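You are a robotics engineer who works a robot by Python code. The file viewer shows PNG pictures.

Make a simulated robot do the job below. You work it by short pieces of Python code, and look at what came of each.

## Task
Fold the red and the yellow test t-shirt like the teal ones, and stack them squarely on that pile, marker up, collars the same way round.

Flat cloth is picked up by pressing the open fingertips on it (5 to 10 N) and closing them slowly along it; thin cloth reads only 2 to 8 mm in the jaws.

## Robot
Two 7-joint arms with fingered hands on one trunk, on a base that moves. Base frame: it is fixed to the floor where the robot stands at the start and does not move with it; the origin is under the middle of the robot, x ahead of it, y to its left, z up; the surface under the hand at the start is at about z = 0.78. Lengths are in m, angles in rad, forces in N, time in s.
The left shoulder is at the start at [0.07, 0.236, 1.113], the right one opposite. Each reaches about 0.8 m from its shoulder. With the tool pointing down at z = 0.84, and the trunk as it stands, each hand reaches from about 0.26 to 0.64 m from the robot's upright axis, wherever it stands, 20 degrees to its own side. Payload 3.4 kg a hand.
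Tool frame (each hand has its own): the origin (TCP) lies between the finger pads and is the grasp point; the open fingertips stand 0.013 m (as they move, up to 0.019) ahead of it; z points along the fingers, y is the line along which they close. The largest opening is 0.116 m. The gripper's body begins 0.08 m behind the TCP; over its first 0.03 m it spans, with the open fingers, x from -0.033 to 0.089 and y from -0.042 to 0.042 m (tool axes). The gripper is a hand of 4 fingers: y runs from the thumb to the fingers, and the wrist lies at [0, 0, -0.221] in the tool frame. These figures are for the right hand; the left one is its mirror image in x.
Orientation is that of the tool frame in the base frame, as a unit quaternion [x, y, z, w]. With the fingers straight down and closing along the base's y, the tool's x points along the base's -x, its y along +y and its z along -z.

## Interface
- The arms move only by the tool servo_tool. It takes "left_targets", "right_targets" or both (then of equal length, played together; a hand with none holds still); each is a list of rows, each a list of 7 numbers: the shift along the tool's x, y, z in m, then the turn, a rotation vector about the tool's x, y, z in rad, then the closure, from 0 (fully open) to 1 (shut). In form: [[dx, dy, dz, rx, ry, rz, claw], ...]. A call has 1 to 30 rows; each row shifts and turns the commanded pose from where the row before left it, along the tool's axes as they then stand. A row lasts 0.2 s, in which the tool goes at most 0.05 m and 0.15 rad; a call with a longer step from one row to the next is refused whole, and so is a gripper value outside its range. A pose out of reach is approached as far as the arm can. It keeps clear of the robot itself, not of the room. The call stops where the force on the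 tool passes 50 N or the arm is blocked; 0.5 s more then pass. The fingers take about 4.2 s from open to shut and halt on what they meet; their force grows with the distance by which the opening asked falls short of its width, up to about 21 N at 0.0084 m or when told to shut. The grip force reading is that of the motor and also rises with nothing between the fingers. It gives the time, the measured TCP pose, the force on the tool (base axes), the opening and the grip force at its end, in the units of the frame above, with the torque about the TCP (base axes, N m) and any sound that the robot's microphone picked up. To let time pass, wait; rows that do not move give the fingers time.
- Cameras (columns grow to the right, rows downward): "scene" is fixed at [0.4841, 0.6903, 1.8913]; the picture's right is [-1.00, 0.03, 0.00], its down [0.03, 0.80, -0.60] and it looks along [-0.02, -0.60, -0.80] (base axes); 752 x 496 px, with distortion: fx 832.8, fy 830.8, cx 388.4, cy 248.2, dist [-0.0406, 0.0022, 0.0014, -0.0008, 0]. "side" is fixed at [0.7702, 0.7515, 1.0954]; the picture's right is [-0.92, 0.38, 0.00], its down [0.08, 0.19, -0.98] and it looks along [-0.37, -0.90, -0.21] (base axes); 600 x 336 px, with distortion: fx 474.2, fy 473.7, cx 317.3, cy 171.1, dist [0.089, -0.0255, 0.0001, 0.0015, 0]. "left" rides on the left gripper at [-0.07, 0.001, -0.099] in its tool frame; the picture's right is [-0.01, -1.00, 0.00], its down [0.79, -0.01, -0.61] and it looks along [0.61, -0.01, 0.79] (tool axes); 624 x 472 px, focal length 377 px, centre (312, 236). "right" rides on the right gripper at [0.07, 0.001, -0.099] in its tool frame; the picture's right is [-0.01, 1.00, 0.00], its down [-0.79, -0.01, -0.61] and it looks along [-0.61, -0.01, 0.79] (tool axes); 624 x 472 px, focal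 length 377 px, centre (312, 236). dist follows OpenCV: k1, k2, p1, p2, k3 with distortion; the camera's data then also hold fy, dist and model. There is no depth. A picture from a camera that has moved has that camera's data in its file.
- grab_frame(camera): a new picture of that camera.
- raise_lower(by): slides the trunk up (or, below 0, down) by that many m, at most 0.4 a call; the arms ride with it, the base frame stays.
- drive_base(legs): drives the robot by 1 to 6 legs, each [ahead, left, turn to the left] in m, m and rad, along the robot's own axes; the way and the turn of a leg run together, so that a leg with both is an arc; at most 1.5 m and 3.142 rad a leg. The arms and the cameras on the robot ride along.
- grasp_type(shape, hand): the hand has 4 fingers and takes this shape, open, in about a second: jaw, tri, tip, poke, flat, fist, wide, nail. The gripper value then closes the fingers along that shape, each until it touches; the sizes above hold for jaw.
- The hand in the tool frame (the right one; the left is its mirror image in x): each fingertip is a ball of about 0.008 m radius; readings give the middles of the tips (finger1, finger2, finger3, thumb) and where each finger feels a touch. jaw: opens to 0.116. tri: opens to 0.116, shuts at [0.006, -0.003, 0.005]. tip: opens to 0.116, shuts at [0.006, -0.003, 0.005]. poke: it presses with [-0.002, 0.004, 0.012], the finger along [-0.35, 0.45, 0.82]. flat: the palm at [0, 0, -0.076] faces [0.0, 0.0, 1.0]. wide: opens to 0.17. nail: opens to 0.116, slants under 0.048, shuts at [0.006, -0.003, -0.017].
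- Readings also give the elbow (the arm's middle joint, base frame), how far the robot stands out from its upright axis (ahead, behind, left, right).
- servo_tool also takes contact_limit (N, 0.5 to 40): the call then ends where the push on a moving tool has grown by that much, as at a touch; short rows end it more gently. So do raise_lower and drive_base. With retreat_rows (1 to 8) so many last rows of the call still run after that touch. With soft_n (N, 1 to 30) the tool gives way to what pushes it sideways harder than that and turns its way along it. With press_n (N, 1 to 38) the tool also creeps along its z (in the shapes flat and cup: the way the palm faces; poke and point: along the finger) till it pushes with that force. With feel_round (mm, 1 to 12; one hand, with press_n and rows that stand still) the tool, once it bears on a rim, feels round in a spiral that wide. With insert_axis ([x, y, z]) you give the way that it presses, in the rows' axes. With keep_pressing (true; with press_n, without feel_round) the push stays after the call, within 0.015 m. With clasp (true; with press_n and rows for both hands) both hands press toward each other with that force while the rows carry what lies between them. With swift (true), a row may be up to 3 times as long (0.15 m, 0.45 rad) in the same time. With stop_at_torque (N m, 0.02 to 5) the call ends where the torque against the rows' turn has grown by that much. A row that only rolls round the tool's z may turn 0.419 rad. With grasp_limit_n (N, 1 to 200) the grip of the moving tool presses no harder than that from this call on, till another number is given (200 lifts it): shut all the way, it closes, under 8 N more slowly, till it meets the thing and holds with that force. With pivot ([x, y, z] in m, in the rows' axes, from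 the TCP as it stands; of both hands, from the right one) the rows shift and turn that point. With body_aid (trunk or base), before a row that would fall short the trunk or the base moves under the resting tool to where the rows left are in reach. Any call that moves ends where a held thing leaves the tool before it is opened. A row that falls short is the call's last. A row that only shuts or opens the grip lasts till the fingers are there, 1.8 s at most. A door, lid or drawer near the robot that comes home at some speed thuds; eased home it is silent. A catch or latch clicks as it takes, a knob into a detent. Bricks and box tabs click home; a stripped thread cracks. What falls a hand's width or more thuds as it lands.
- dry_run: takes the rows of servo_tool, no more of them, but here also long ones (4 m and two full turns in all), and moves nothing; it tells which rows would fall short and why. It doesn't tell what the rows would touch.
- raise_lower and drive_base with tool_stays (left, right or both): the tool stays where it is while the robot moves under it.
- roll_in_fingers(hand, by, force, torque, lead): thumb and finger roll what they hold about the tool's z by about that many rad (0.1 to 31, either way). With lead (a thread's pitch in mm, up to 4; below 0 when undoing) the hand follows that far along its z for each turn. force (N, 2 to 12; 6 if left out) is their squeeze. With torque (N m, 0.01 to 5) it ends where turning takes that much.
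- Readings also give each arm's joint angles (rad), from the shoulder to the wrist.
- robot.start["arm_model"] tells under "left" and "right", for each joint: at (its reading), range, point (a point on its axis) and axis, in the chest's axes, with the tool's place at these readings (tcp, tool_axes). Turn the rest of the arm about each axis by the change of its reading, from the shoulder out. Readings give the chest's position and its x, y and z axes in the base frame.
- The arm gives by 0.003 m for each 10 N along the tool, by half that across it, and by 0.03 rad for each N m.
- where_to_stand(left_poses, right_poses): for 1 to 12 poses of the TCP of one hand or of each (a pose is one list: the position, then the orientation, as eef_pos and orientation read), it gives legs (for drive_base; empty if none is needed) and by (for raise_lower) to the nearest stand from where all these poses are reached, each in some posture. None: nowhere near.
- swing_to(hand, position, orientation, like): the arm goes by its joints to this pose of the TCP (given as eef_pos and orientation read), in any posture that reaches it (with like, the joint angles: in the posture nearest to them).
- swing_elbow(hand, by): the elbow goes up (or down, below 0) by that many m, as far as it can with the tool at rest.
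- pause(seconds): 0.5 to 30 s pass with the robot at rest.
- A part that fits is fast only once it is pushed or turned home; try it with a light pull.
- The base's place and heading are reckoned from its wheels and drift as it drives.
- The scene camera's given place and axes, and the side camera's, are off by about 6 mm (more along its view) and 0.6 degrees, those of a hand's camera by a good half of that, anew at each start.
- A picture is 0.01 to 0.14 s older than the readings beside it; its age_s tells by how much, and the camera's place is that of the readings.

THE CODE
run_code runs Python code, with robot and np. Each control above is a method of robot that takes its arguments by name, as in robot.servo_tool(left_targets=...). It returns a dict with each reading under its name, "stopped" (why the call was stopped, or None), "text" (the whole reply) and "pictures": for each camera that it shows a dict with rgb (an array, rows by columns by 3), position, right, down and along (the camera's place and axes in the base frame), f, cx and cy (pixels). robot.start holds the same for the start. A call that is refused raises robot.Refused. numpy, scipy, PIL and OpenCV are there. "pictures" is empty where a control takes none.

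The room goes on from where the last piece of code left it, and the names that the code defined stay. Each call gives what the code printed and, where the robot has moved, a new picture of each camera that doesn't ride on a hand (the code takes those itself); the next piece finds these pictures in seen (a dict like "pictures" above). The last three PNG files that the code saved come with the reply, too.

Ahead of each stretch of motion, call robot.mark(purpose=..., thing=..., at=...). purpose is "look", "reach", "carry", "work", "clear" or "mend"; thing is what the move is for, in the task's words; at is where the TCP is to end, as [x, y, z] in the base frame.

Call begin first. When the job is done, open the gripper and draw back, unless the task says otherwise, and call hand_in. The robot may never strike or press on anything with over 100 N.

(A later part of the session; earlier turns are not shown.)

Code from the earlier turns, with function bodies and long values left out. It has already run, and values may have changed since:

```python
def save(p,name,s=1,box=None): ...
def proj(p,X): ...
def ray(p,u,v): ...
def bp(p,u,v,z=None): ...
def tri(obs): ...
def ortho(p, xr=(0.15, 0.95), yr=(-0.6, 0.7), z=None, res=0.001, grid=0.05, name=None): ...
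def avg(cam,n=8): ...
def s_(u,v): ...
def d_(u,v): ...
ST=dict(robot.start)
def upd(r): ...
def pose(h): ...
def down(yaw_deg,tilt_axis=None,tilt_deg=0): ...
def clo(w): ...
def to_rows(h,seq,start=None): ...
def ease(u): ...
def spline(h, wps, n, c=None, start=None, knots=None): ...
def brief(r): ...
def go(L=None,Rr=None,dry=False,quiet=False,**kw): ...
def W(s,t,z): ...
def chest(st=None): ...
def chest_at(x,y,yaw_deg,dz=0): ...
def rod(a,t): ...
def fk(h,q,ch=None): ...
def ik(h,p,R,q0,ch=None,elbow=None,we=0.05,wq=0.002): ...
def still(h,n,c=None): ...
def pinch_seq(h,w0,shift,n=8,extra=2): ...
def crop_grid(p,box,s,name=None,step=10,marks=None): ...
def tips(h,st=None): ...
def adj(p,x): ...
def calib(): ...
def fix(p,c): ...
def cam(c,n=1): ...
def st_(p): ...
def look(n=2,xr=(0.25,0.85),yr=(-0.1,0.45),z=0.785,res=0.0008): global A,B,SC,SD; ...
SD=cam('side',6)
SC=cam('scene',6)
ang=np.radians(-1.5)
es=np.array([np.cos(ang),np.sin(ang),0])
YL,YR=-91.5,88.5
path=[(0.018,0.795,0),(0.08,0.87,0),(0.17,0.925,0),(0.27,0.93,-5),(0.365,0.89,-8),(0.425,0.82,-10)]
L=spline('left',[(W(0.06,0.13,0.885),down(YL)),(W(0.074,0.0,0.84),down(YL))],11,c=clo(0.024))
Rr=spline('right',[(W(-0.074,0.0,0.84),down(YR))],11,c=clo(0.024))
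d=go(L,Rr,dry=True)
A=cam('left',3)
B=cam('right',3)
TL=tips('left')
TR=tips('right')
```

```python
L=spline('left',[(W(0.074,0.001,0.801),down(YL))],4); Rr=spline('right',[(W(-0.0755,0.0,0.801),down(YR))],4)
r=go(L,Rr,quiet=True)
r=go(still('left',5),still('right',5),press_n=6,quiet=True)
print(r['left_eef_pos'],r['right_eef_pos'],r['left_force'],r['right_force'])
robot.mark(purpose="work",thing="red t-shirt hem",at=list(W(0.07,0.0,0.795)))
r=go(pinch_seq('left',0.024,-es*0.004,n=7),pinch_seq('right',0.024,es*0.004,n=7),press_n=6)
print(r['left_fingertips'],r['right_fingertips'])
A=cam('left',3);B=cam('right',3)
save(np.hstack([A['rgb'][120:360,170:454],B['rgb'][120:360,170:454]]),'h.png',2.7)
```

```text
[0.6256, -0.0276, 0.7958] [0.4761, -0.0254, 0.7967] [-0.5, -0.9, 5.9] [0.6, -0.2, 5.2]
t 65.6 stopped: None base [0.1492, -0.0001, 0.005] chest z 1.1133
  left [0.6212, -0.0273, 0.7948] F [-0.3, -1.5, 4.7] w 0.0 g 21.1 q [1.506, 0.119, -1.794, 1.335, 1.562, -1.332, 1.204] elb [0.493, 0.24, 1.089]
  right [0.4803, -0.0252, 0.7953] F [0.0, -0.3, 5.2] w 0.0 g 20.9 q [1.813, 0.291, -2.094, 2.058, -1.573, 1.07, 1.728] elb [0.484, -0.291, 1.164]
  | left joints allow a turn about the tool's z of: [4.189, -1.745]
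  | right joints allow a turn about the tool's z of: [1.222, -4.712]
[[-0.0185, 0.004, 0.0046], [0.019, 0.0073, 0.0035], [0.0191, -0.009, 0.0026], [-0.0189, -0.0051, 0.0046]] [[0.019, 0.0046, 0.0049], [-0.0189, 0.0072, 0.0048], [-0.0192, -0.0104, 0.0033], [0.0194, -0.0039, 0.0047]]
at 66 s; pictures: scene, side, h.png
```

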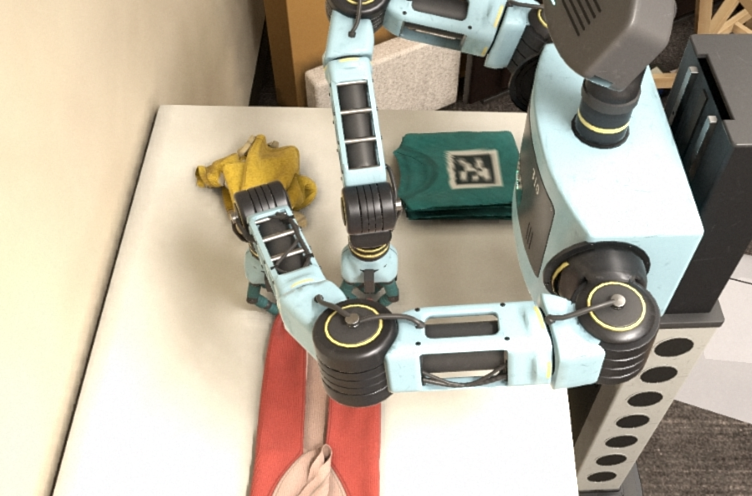

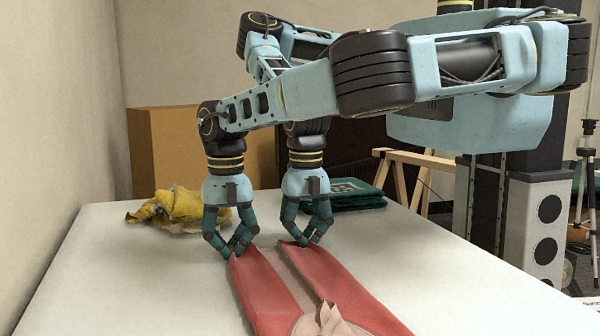

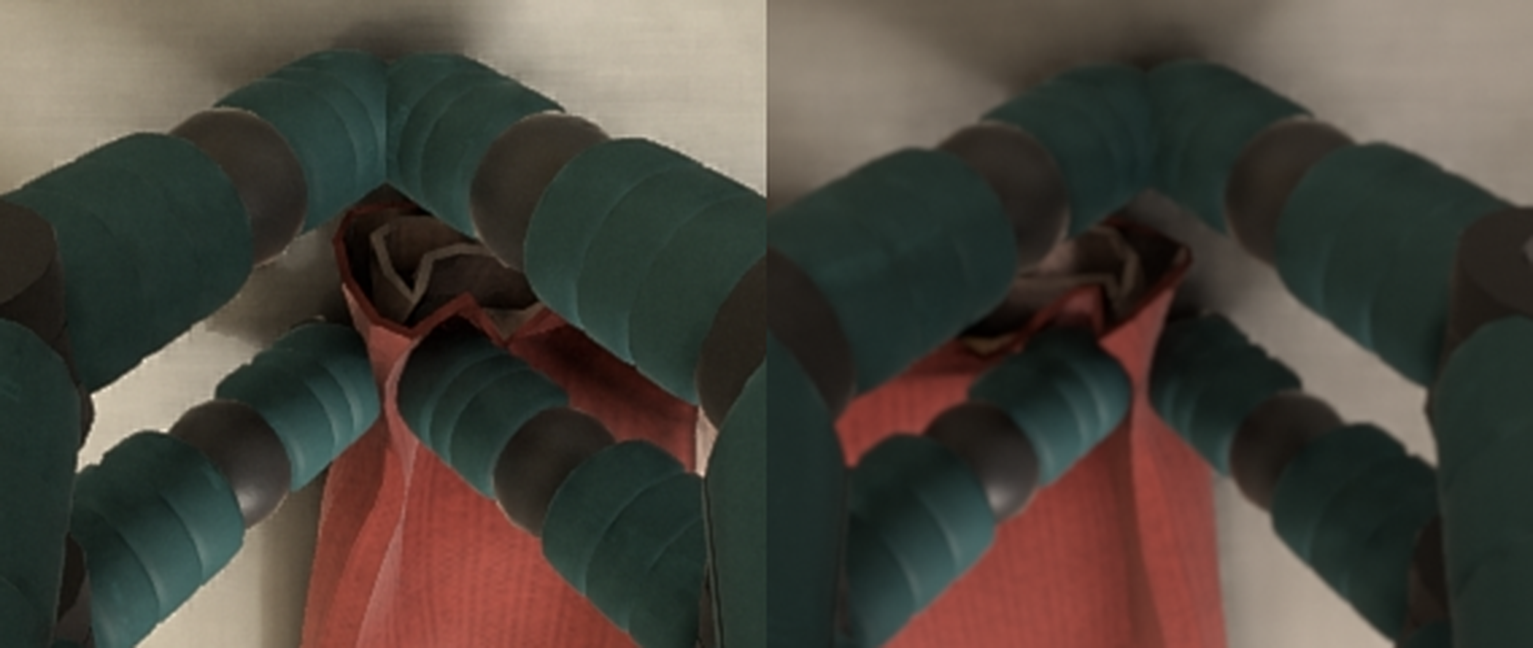

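```python
robot.mark(purpose="work",thing="red t-shirt hem",at=list(W(0.073,0.41,0.82)))
def both(pts,n,knots=None,sl=0.073,sr=-0.073):
    L=spline('left',[(W(sl,t,z),down(YL,es,pl)) for t,z,pl,pr in pts],n,knots=knots)
    Rr=spline('right',[(W(sr,t,z),down(YR,es,pr)) for t,z,pl,pr in pts],n,knots=knots)
    return L,Rr
L,Rr=both([(0.015,0.83,0,0),(0.06,0.88,0,0),(0.13,0.925,0,0)],12,knots=[0,.28,.62,1])
d=go(L,Rr,dry=True)
if 'every row is in reach' in d['text']:
    r=go(L,Rr)
look()
```

```text
left_targets n 12 max step 0.028 0.002
right_targets n 12 max step 0.028 0.003
every row is in reach
left fingertips at the last pose, as now bent (base frame): [[0.632, 0.081, 0.918], [0.636, 0.119, 0.919], [0.62, 0.12, 0.921], [0.623, 0.082, 0.918]]
right fingertips at the last pose, as now bent (base frame): [[0.477, 0.086, 0.918], [0.476, 0.124, 0.918], [0.493, 0.124, 0.92], [0.486, 0.086, 0.918]]
t 69.4 stopped: None base [0.1492, -0.0001, 0.005] chest z 1.113
  left [0.6291, 0.1004, 0.9225] F [-0.9, -0.5, -1.0] w 0.0 g 21.3 q [1.73, 0.559, -1.669, 1.667, 1.703, -1.548, 1.068] elb [0.463, 0.357, 1.149]
  right [0.4829, 0.105, 0.9225] F [0.5, 0.2, -0.3] w 0.0 g 20.9 q [1.929, -0.051, -1.756, 1.67, -1.229, 1.347, 1.677] elb [0.475, -0.195, 1.203]
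  | left joints allow a turn about the tool's z of: [4.014, -1.92]
  | right joints allow a turn about the tool's z of: [1.571, -4.712]
at 69 s; pictures: scene, side, h.png, o.png
```

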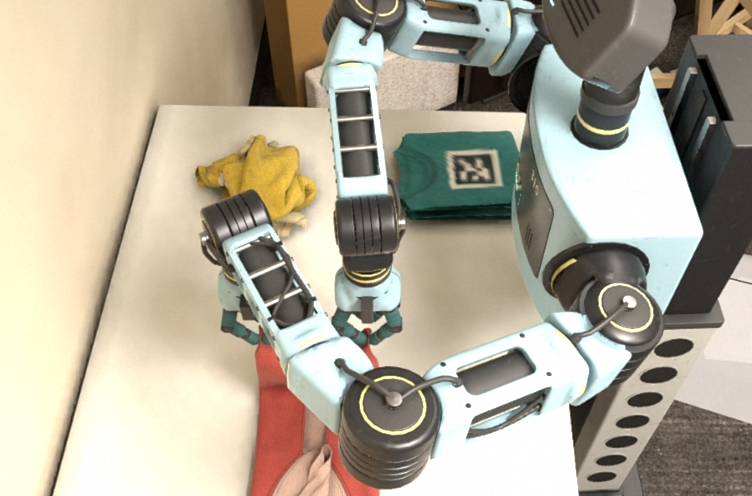

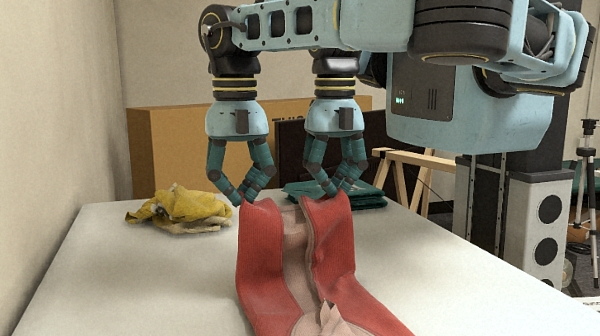

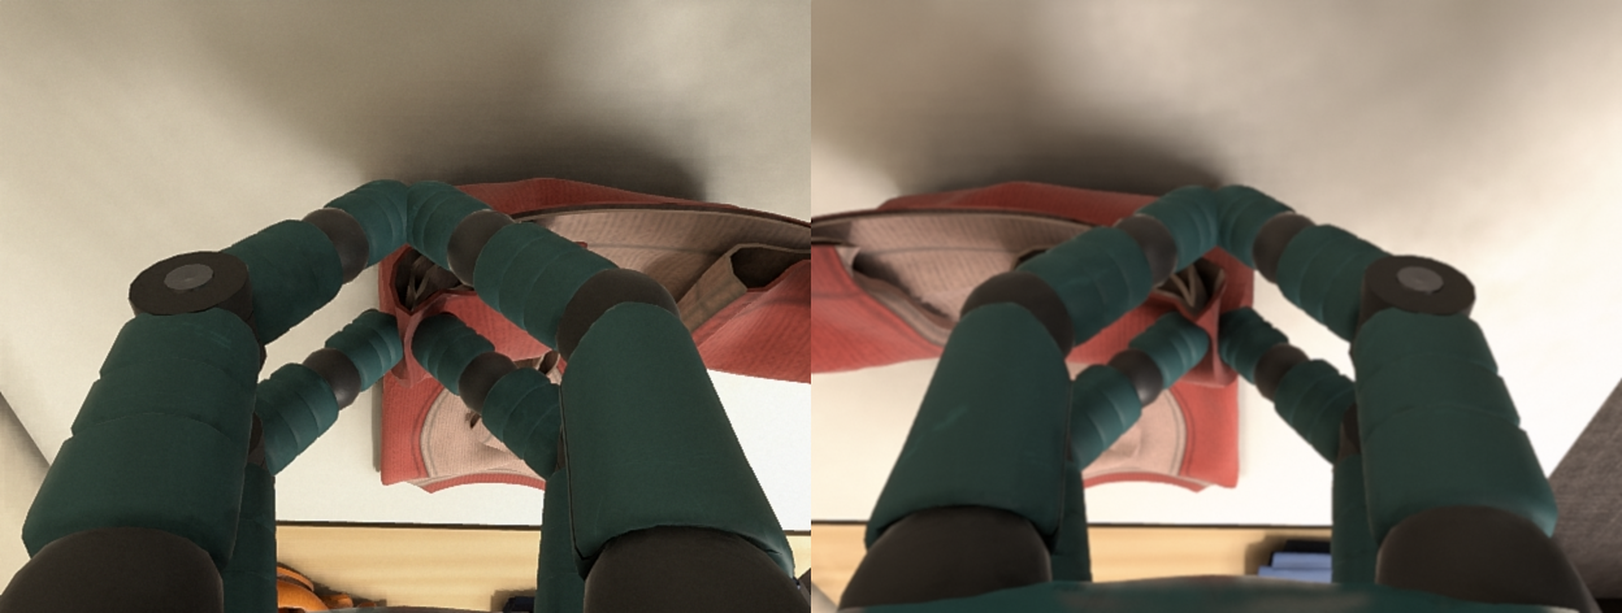

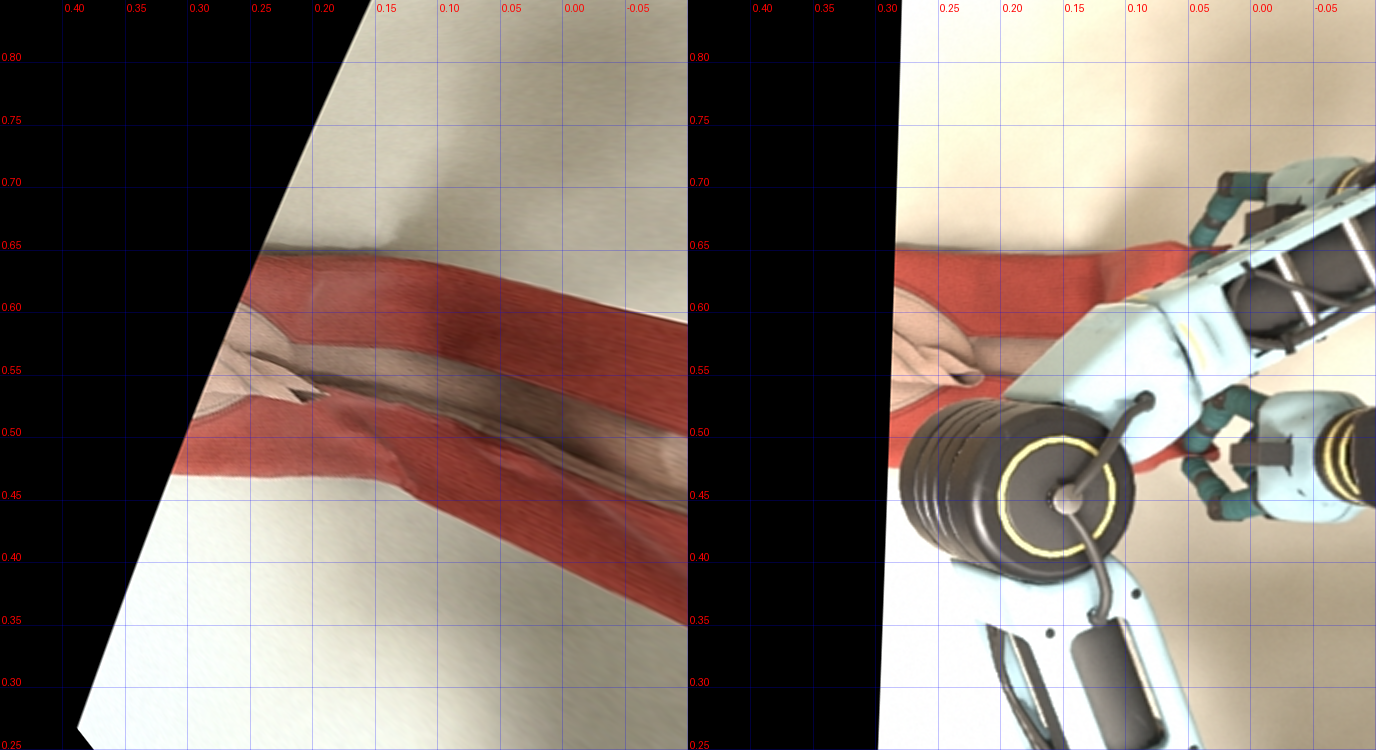

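```python
for n,p,u,v in [('shfar',A,383,484),('tipfar',A,430,492),('tipnear',B,1200-811,491),('shnear',B,1238-811,487)]:
    X=bp(p,u/1.3,v/1.3,0.787); print(n,X.round(3),st_(X))
t0=ST['time_s']
r=upd(robot.drive_base(legs=[[0.02,0.11,0.0]])); brief(r); print(r['time_s']-t0)
print(st_(pose('left')[0]),st_(pose('right')[0]))
look()
```

```text
shfar [0.654 0.395 0.787] [0.0906 0.425  0.787 ]
tipfar [0.614 0.408 0.787] [0.0509 0.4369 0.787 ]
tipnear [0.508 0.407 0.787] [-0.0553  0.4329  0.787 ]
shnear [0.476 0.403 0.787] [-0.0873  0.4274  0.787 ]
t 71.3 stopped: None base [0.17, 0.1112, 0.002] chest z 1.113
  left [0.6482, 0.2112, 0.9228] F [-0.2, 0.3, 0.0] w 0.0 g 20.8 q [1.73, 0.559, -1.669, 1.667, 1.703, -1.548, 1.068] elb [0.482, 0.468, 1.15]
  right [0.502, 0.2156, 0.9232] F [0.5, 0.2, -0.3] w 0.0 g 20.6 q [1.93, -0.049, -1.754, 1.67, -1.229, 1.349, 1.677] elb [0.495, -0.084, 1.204]
1.8999999999999915
[0.0899 0.2406 0.9228] [-0.0563  0.2412  0.9232]
at 71 s; pictures: scene, side, h.png, o.png
```

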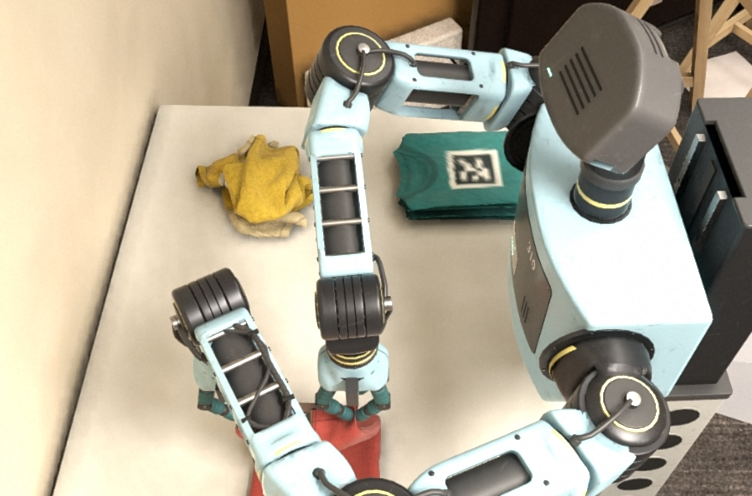

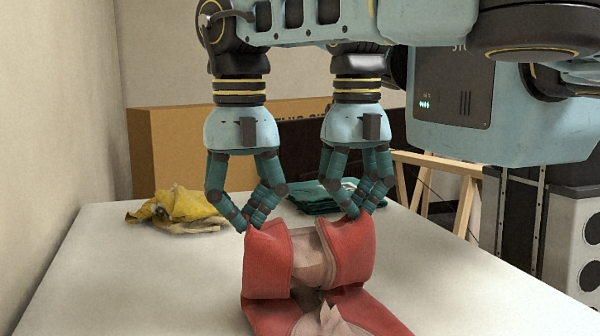

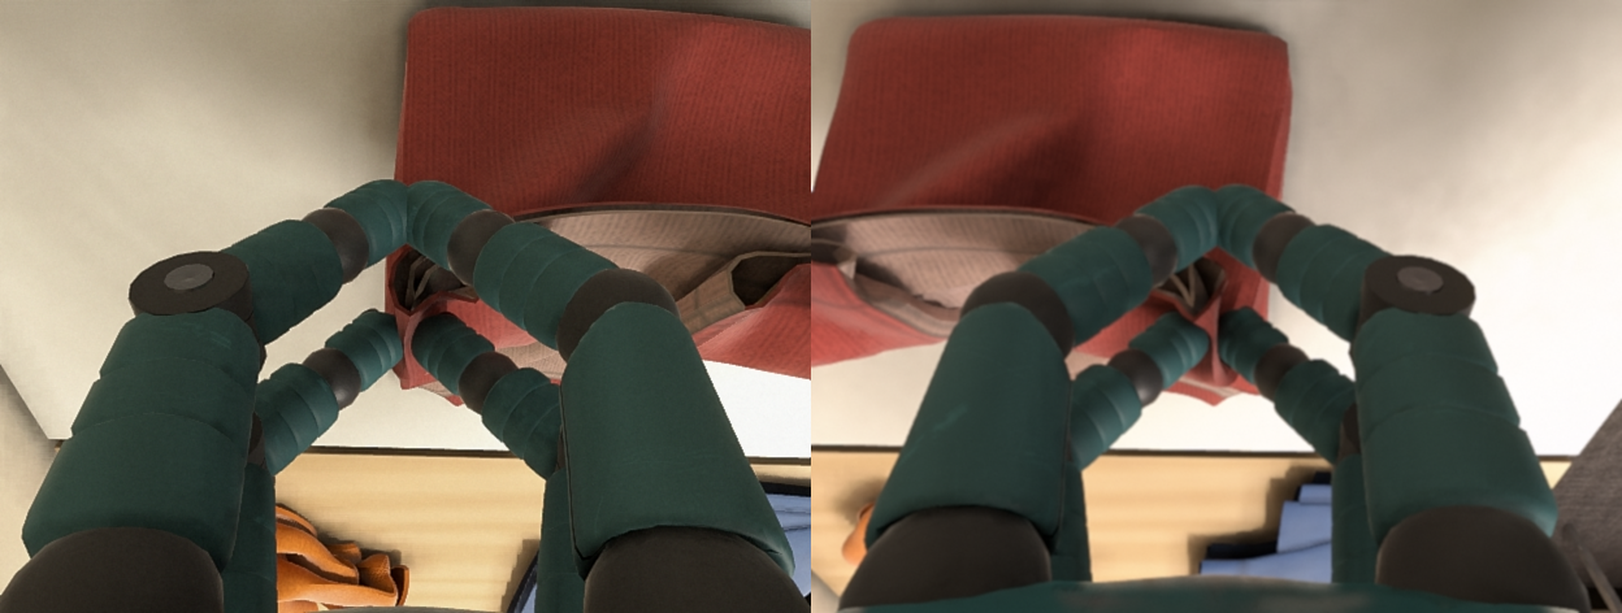

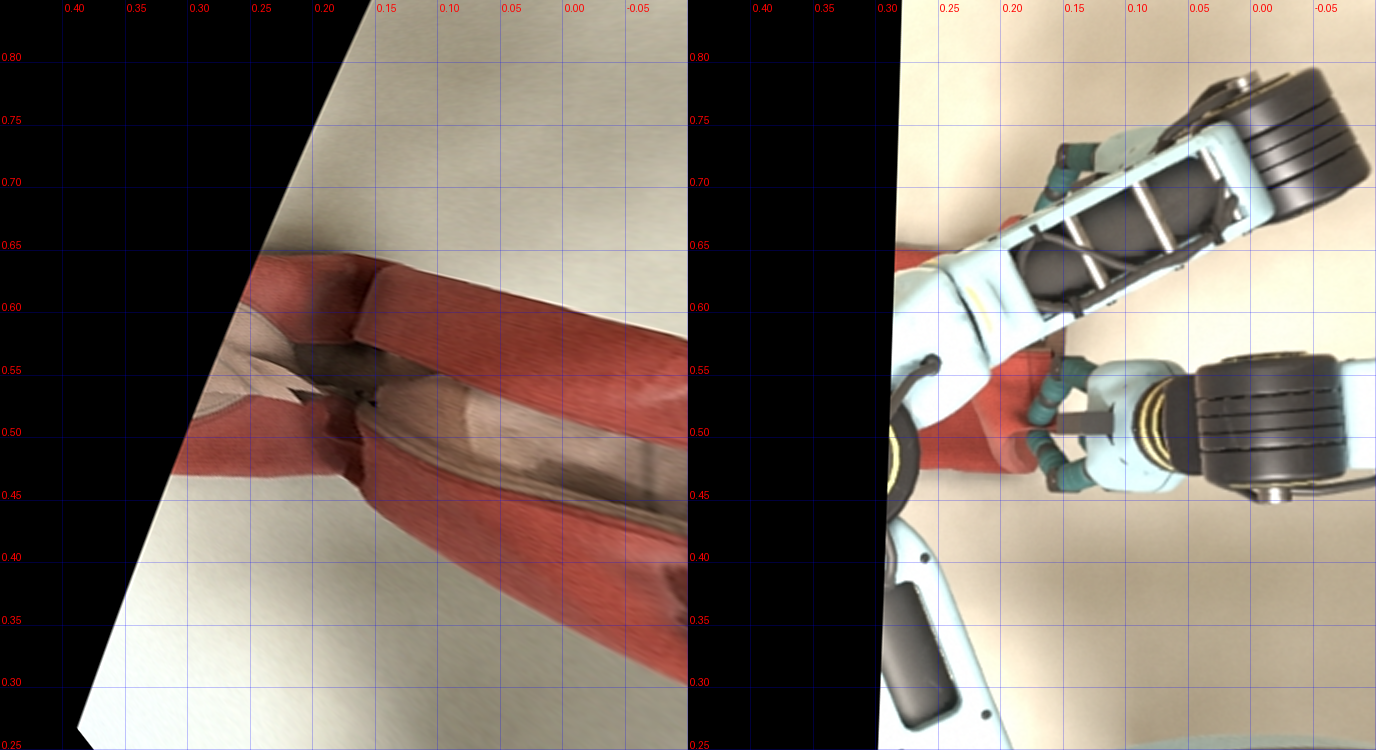

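```python
L,Rr=both([(0.30,0.905,0,0),(0.35,0.87,0,3),(0.378,0.832,0,8)],11,knots=[0,.36,.7,1],sl=0.076,sr=-0.072)
d=go(L,Rr,dry=True)
if 'every row is in reach' in d['text']:
    r=go(L,Rr)
look(yr=(0.0,0.5),xr=(0.35,0.75),res=0.0007)
```

```text
left_targets n 11 max step 0.027 0.002
right_targets n 11 max step 0.027 0.033
right hand would fall short: row 8, 9, 10, 11 (row 8: the arm would meet the robot's body; short by 0.013 m and 0.017 rad; no clear posture reaches the last pose from here; it does with the base 0.071 m ahead and 0.071 to the left; it does with the tool turned by [0.192, 0.175, 0.035] rad about the base axes; with body_aid the robot looks for a place from which the rows are in reach)
left fingertips at the last pose, as now bent (base frame): [[0.642, 0.331, 0.827], [0.646, 0.368, 0.828], [0.63, 0.369, 0.83], [0.633, 0.331, 0.827]]
right fingertips at the last pose, as now bent (base frame): [[0.485, 0.335, 0.824], [0.484, 0.373, 0.83], [0.501, 0.372, 0.832], [0.494, 0.335, 0.824]]
at 71 s; pictures: scene, side, h.png, o.png
```

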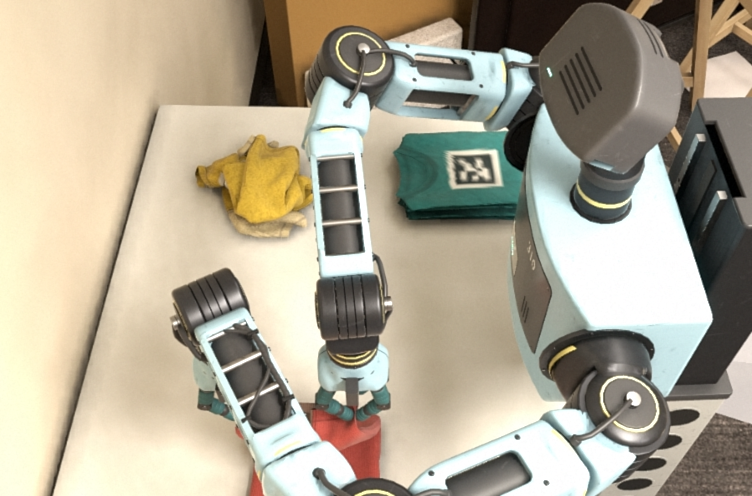

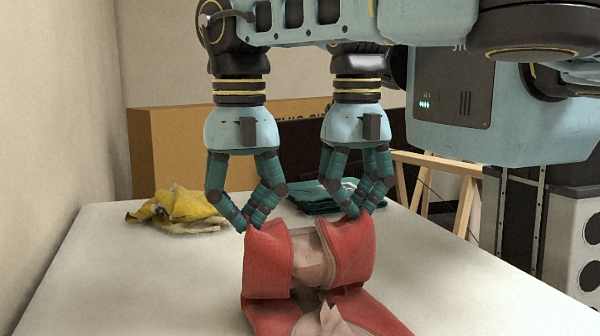

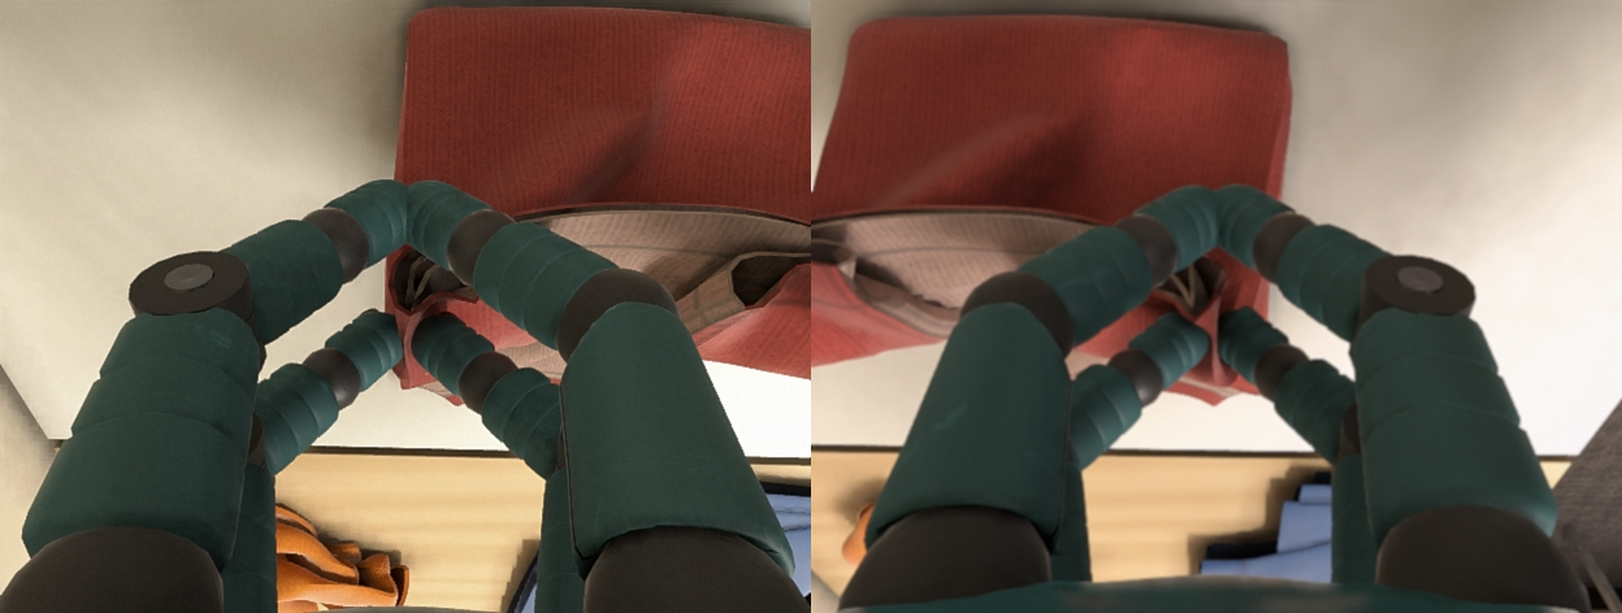

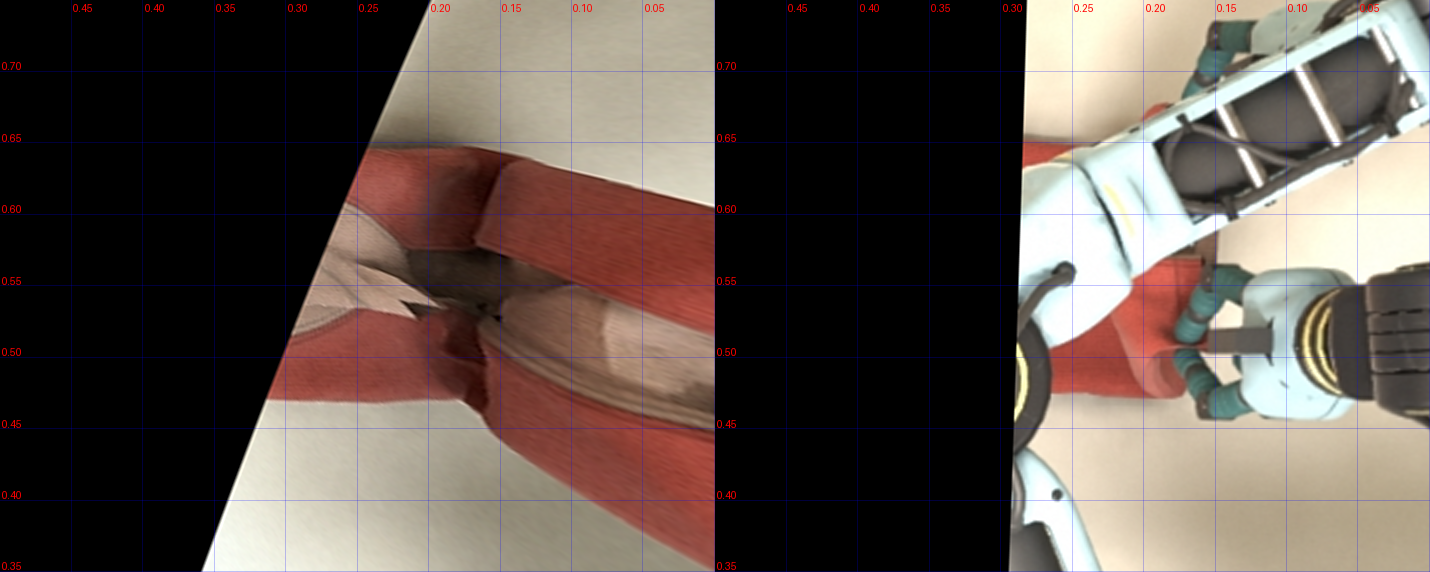

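```python
r=upd(robot.drive_base(legs=[[0.0,0.0,0.35]],tool_stays='both')); brief(r)
print(st_(pose('left')[0]),st_(pose('right')[0]))
for pl,pr in [(-25,-20),(-20,-12),(-10,-5),(0,0)]:
    L,Rr=both([(0.30,0.905,pl*.3,pr*.3),(0.35,0.87,pl*.65,pr*.65),(0.378,0.832,pl,pr)],11,knots=[0,.36,.7,1],sl=0.076,sr=-0.072)
    print(pl,pr); d=go(L,Rr,dry=True)
```

```text
t 75.0 stopped: None base [0.1685, 0.1075, 0.351] chest z 1.1129
  left [0.6491, 0.2087, 0.9227] F [-0.8, -0.9, -0.5] w 0.0 g 20.9 q [1.686, -0.037, -1.623, 1.145, 1.7, -1.573, 0.798] elb [0.421, 0.412, 1.143]
  right [0.5028, 0.2135, 0.9233] F [0.0, 0.3, -0.4] w 0.0 g 21.3 q [1.998, 0.377, -1.845, 2.026, -1.251, 1.311, 1.93] elb [0.57, -0.075, 1.216]
[0.0909 0.2382 0.9227] [-0.0555  0.2391  0.9233]
-25 -20
left_targets n 11 max step 0.027 0.065
right_targets n 11 max step 0.027 0.052
right hand would fall short: row 11 (row 11: joint 2 at its end (1 is at the shoulder); short by 0.005 m and 0.017 rad; no clear posture reaches the last pose from here; it does with the base 0.1 m ahead and 0.0 to the left; it does with the tool turned by [0.192, 0.175, -0.07] rad about the base axes; with body_aid the robot looks for a place from which the rows are in reach)
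left fingertips at the last pose, as now bent (base frame): [[0.641, 0.331, 0.835], [0.645, 0.366, 0.82], [0.629, 0.367, 0.822], [0.632, 0.331, 0.835]]
right fingertips at the last pose, as now bent (base frame): [[0.484, 0.335, 0.834], [0.483, 0.37, 0.821], [0.5, 0.371, 0.823], [0.493, 0.334, 0.834]]
-20 -12
left_targets n 11 max step 0.027 0.052
right_targets n 11 max step 0.027 0.031
every row is in reach
left fingertips at the last pose, as now bent (base frame): [[0.641, 0.331, 0.834], [0.645, 0.367, 0.822], [0.629, 0.368, 0.823], [0.632, 0.331, 0.834]]
right fingertips at the last pose, as now bent (base frame): [[0.484, 0.334, 0.831], [0.483, 0.372, 0.823], [0.5, 0.372, 0.825], [0.493, 0.334, 0.831]]
-10 -5
left_targets n 11 max step 0.027 0.026
right_targets n 11 max step 0.027 0.013
every row is in reach
left fingertips at the last pose, as now bent (base frame): [[0.641, 0.331, 0.83], [0.645, 0.368, 0.825], [0.629, 0.369, 0.827], [0.632, 0.331, 0.83]]
right fingertips at the last pose, as now bent (base frame): [[0.484, 0.335, 0.829], [0.483, 0.373, 0.825], [0.5, 0.372, 0.827], [0.493, 0.335, 0.829]]
0 0
left_targets n 11 max step 0.027 0.004
right_targets n 11 max step 0.027 0.001
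every row is in reach
left fingertips at the last pose, as now bent (base frame): [[0.641, 0.331, 0.827], [0.645, 0.369, 0.828], [0.629, 0.369, 0.83], [0.632, 0.331, 0.827]]
right fingertips at the last pose, as now bent (base frame): [[0.484, 0.335, 0.827], [0.483, 0.373, 0.827], [0.5, 0.373, 0.829], [0.493, 0.335, 0.827]]
at 75 s; pictures: scene, side
```

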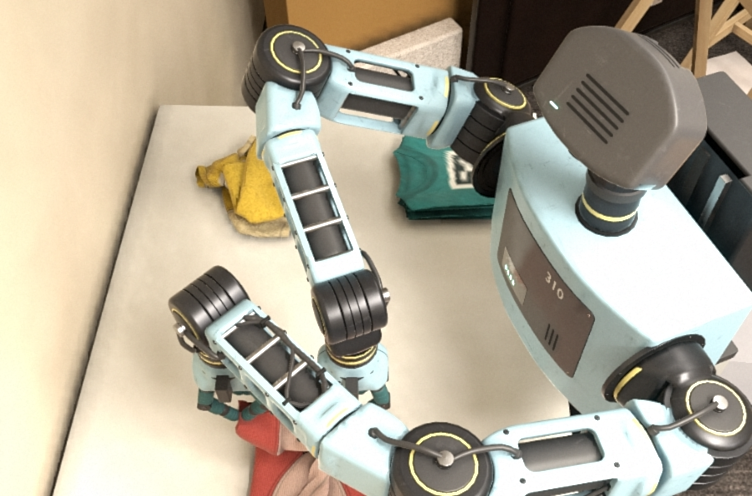

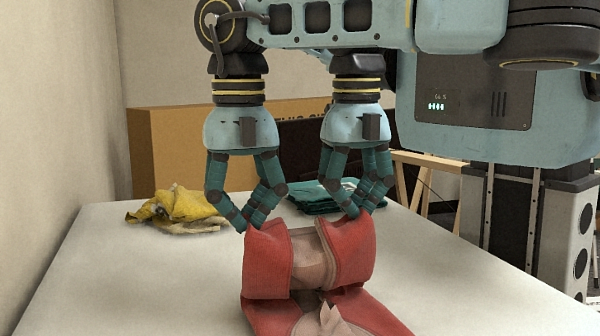

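```python
pl,pr=-12,-12
L,Rr=both([(0.30,0.905,pl*.3,pr*.3),(0.35,0.87,pl*.65,pr*.65),(0.378,0.832,pl,pr)],11,knots=[0,.36,.7,1],sl=0.076,sr=-0.072)
r=go(L,Rr)
look(yr=(0.0,0.5),xr=(0.35,0.75),res=0.0007,z=0.795)
```

```text
t 77.7 stopped: None base [0.1685, 0.1075, 0.351] chest z 1.1117
  left [0.6377, 0.3497, 0.8317] F [-1.1, -0.9, -1.2] w 0.0 g 20.9 q [1.475, 0.443, -1.623, 1.344, 1.689, -1.353, 0.501] elb [0.365, 0.53, 1.085]
  right [0.4899, 0.3541, 0.8315] F [-0.8, -0.2, 0.3] w 0.0 g 21.0 q [1.709, -0.344, -1.95, 1.115, -1.218, 1.461, 1.752] elb [0.508, 0.107, 1.135]
  | left joints allow a turn about the tool's z of: [3.491, -2.443]
  | right joints allow a turn about the tool's z of: [1.222, -4.712]
at 78 s; pictures: scene, side, h.png, o.png
```

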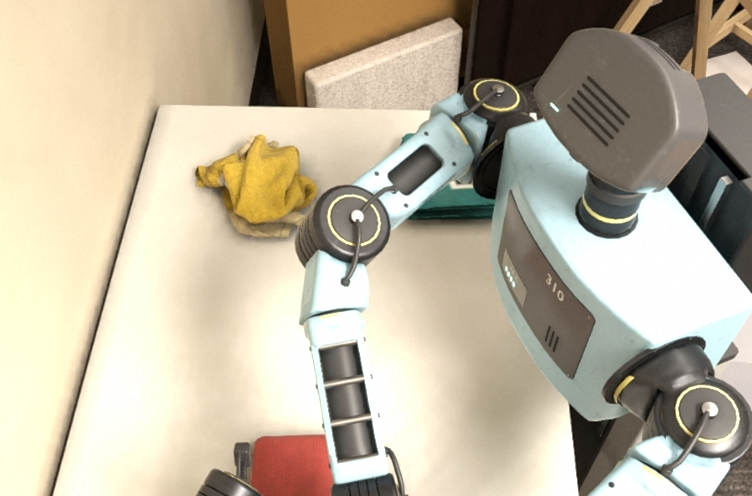

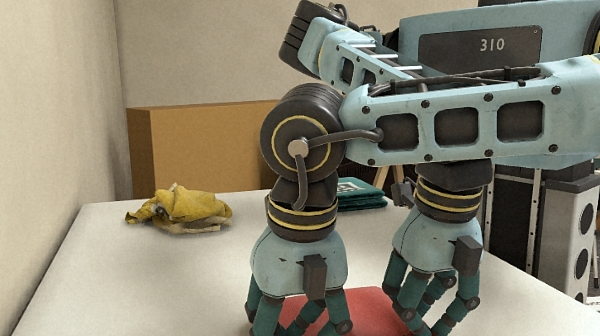

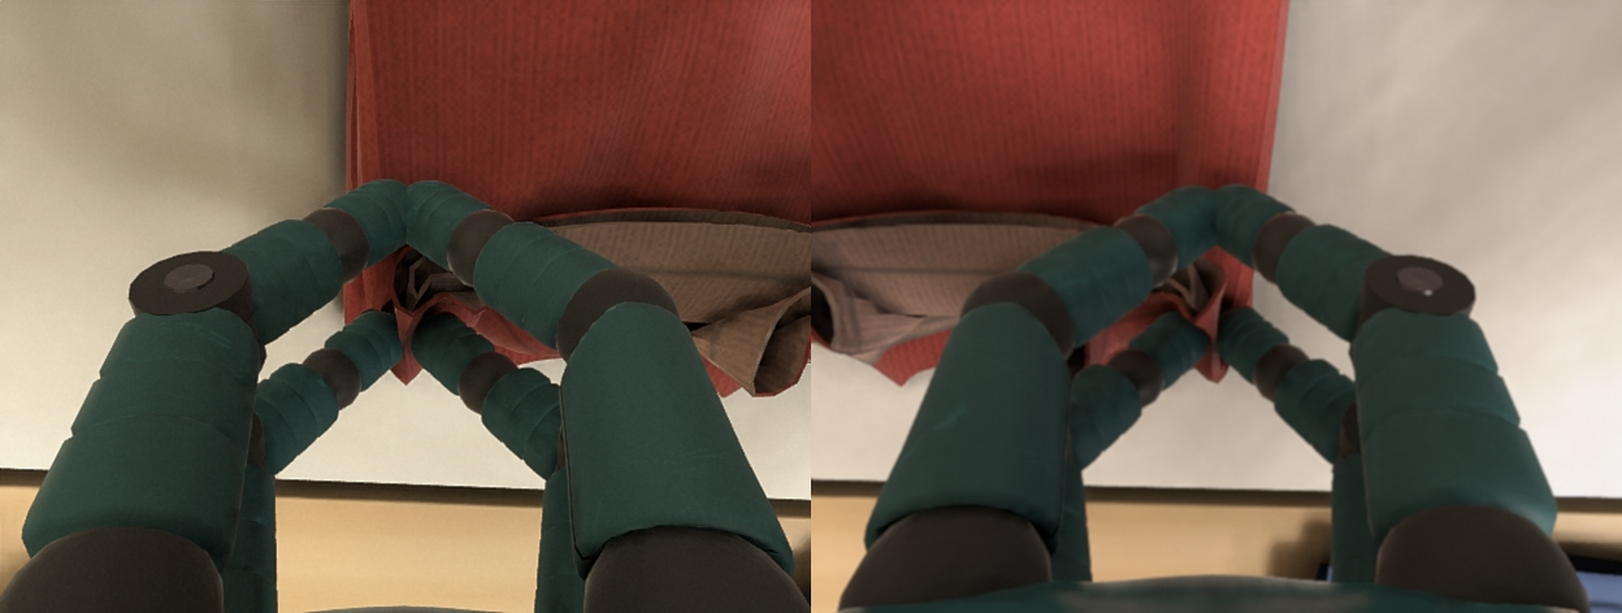

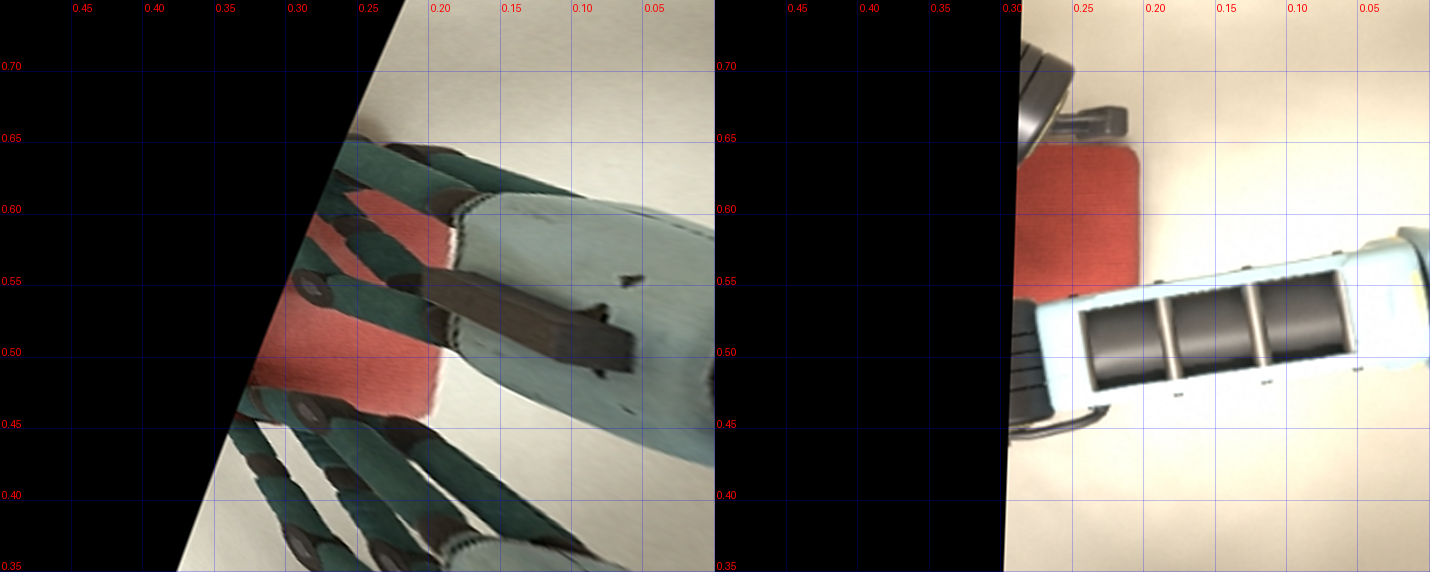

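```python
X,e=tri([(B,(901-811)/1.3,386/1.3),(A,460/1.3,406/1.3)]) 
print('far tip by B',bp(B,(901-811)/1.3,386/1.3,0.784).round(3),'near tip by A',bp(A,727/1.3,397/1.3,0.784).round(3))
print('hem mid',tri([(A,700/1.3,209/1.3),(B,(915-811)/1.3,212/1.3)]))
print('table edge',bp(A,400/1.3,483/1.3,0.78).round(3),bp(B,400/1.3,491/1.3,0.78).round(3))
print(tips('left').round(3),tips('right').round(3))
T=np.vstack([tips('left'),tips('right')])
crop_grid(SC,(220,410,420,496),6,'s.png')
crop_grid(SD,(230,260,480,336),5,'d.png')
```

```text
far tip by B [0.615 0.41  0.784] near tip by A [0.512 0.418 0.784]
hem mid (array([0.56414261, 0.3332229 , 0.82280781]), [array([-0.2,  1.3]), array([-0.2, -1.3])])
table edge [0.642 0.465 0.78 ] [0.497 0.474 0.78 ]
[[0.641 0.331 0.831]
 [0.646 0.367 0.824]
 [0.629 0.368 0.825]
 [0.632 0.33  0.831]] [[0.485 0.335 0.831]
 [0.483 0.372 0.823]
 [0.501 0.372 0.824]
 [0.493 0.334 0.831]]
at 78 s; pictures: s.png, d.png
```

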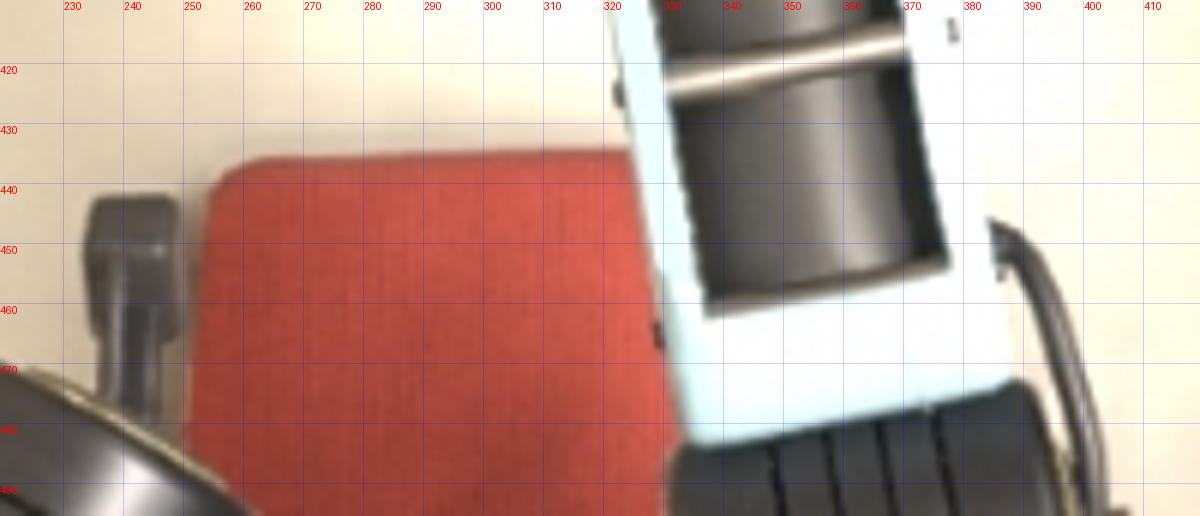

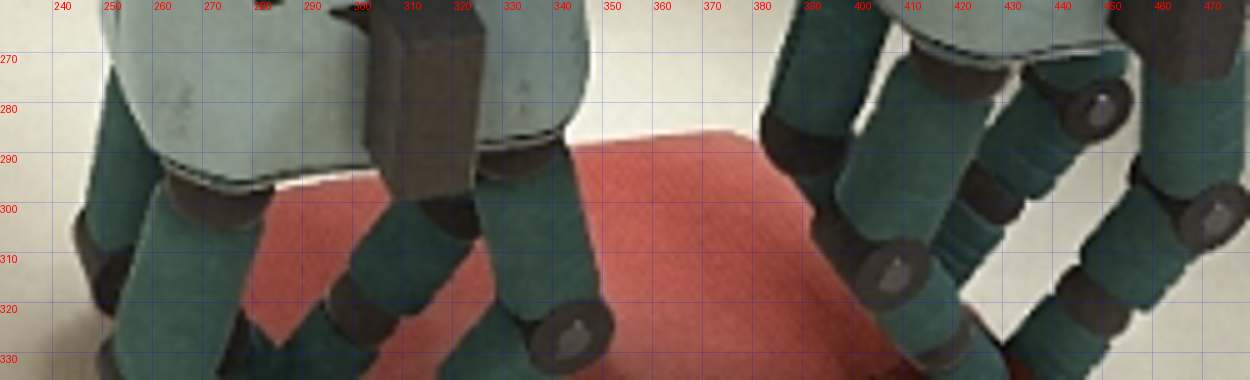

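```python
L,Rr=both([(0.358,0.822,-12,-12)],5,sl=0.077,sr=-0.074)
r=go(L,Rr,quiet=True)
SC=cam('scene'); print('crease',bp(SC,290,np.argmax((SC['rgb'][400:470,290,0].astype(int)-SC['rgb'][400:470,290,1])>50)+399.5,0.797).round(3))
robot.mark(purpose="clear",thing="red t-shirt hem",at=list(W(0.075,0.33,0.93)))
pts=[(0.362,0.824,-10,-10),(0.385,0.832,-2,-2),(0.385,0.87,0,0),(0.33,0.93,0,0)]
L,Rr=both(pts,14,knots=[0,.25,.5,.72,1],sl=0.077,sr=-0.074)
cc=lambda i:clo(min(0.034,0.0075*(i+1)))
L=[(p,R,cc(i)) for i,(p,R,c) in enumerate(L)]; Rr=[(p,R,cc(i)) for i,(p,R,c) in enumerate(Rr)]
d=go(L,Rr,dry=True)
if 'every row is in reach' in d['text']: r=go(L,Rr)
look(yr=(0.0,0.5),xr=(0.35,0.75),res=0.0007,z=0.795)
```

```text
crease [0.598 0.203 0.797]
left_targets n 14 max step 0.022 0.063
right_targets n 14 max step 0.022 0.063
every row is in reach
left fingertips at the last pose, as now bent (base frame): [[0.642, 0.281, 0.925], [0.646, 0.319, 0.926], [0.63, 0.319, 0.928], [0.633, 0.281, 0.925]]
right fingertips at the last pose, as now bent (base frame): [[0.482, 0.286, 0.925], [0.481, 0.324, 0.925], [0.498, 0.324, 0.927], [0.491, 0.286, 0.925]]
t 83.0 stopped: None base [0.1685, 0.1075, 0.351] chest z 1.113
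  left [0.6381, 0.2998, 0.9297] F [-0.2, 0.0, -0.7] w 0.0331 g 0.1 q [1.695, 0.246, -1.616, 1.347, 1.691, -1.585, 0.731] elb [0.394, 0.484, 1.146]
  right [0.4878, 0.3043, 0.9303] F [-0.4, 0.2, -0.6] w 0.0331 g 0.0 q [1.944, 0.058, -1.782, 1.676, -1.21, 1.36, 1.908] elb [0.553, 0.012, 1.208]
  | left joints allow a turn about the tool's z of: [3.665, -2.269]
  | right joints allow a turn about the tool's z of: [1.571, -4.887]
at 83 s; pictures: scene, side, h.png, o.png
```

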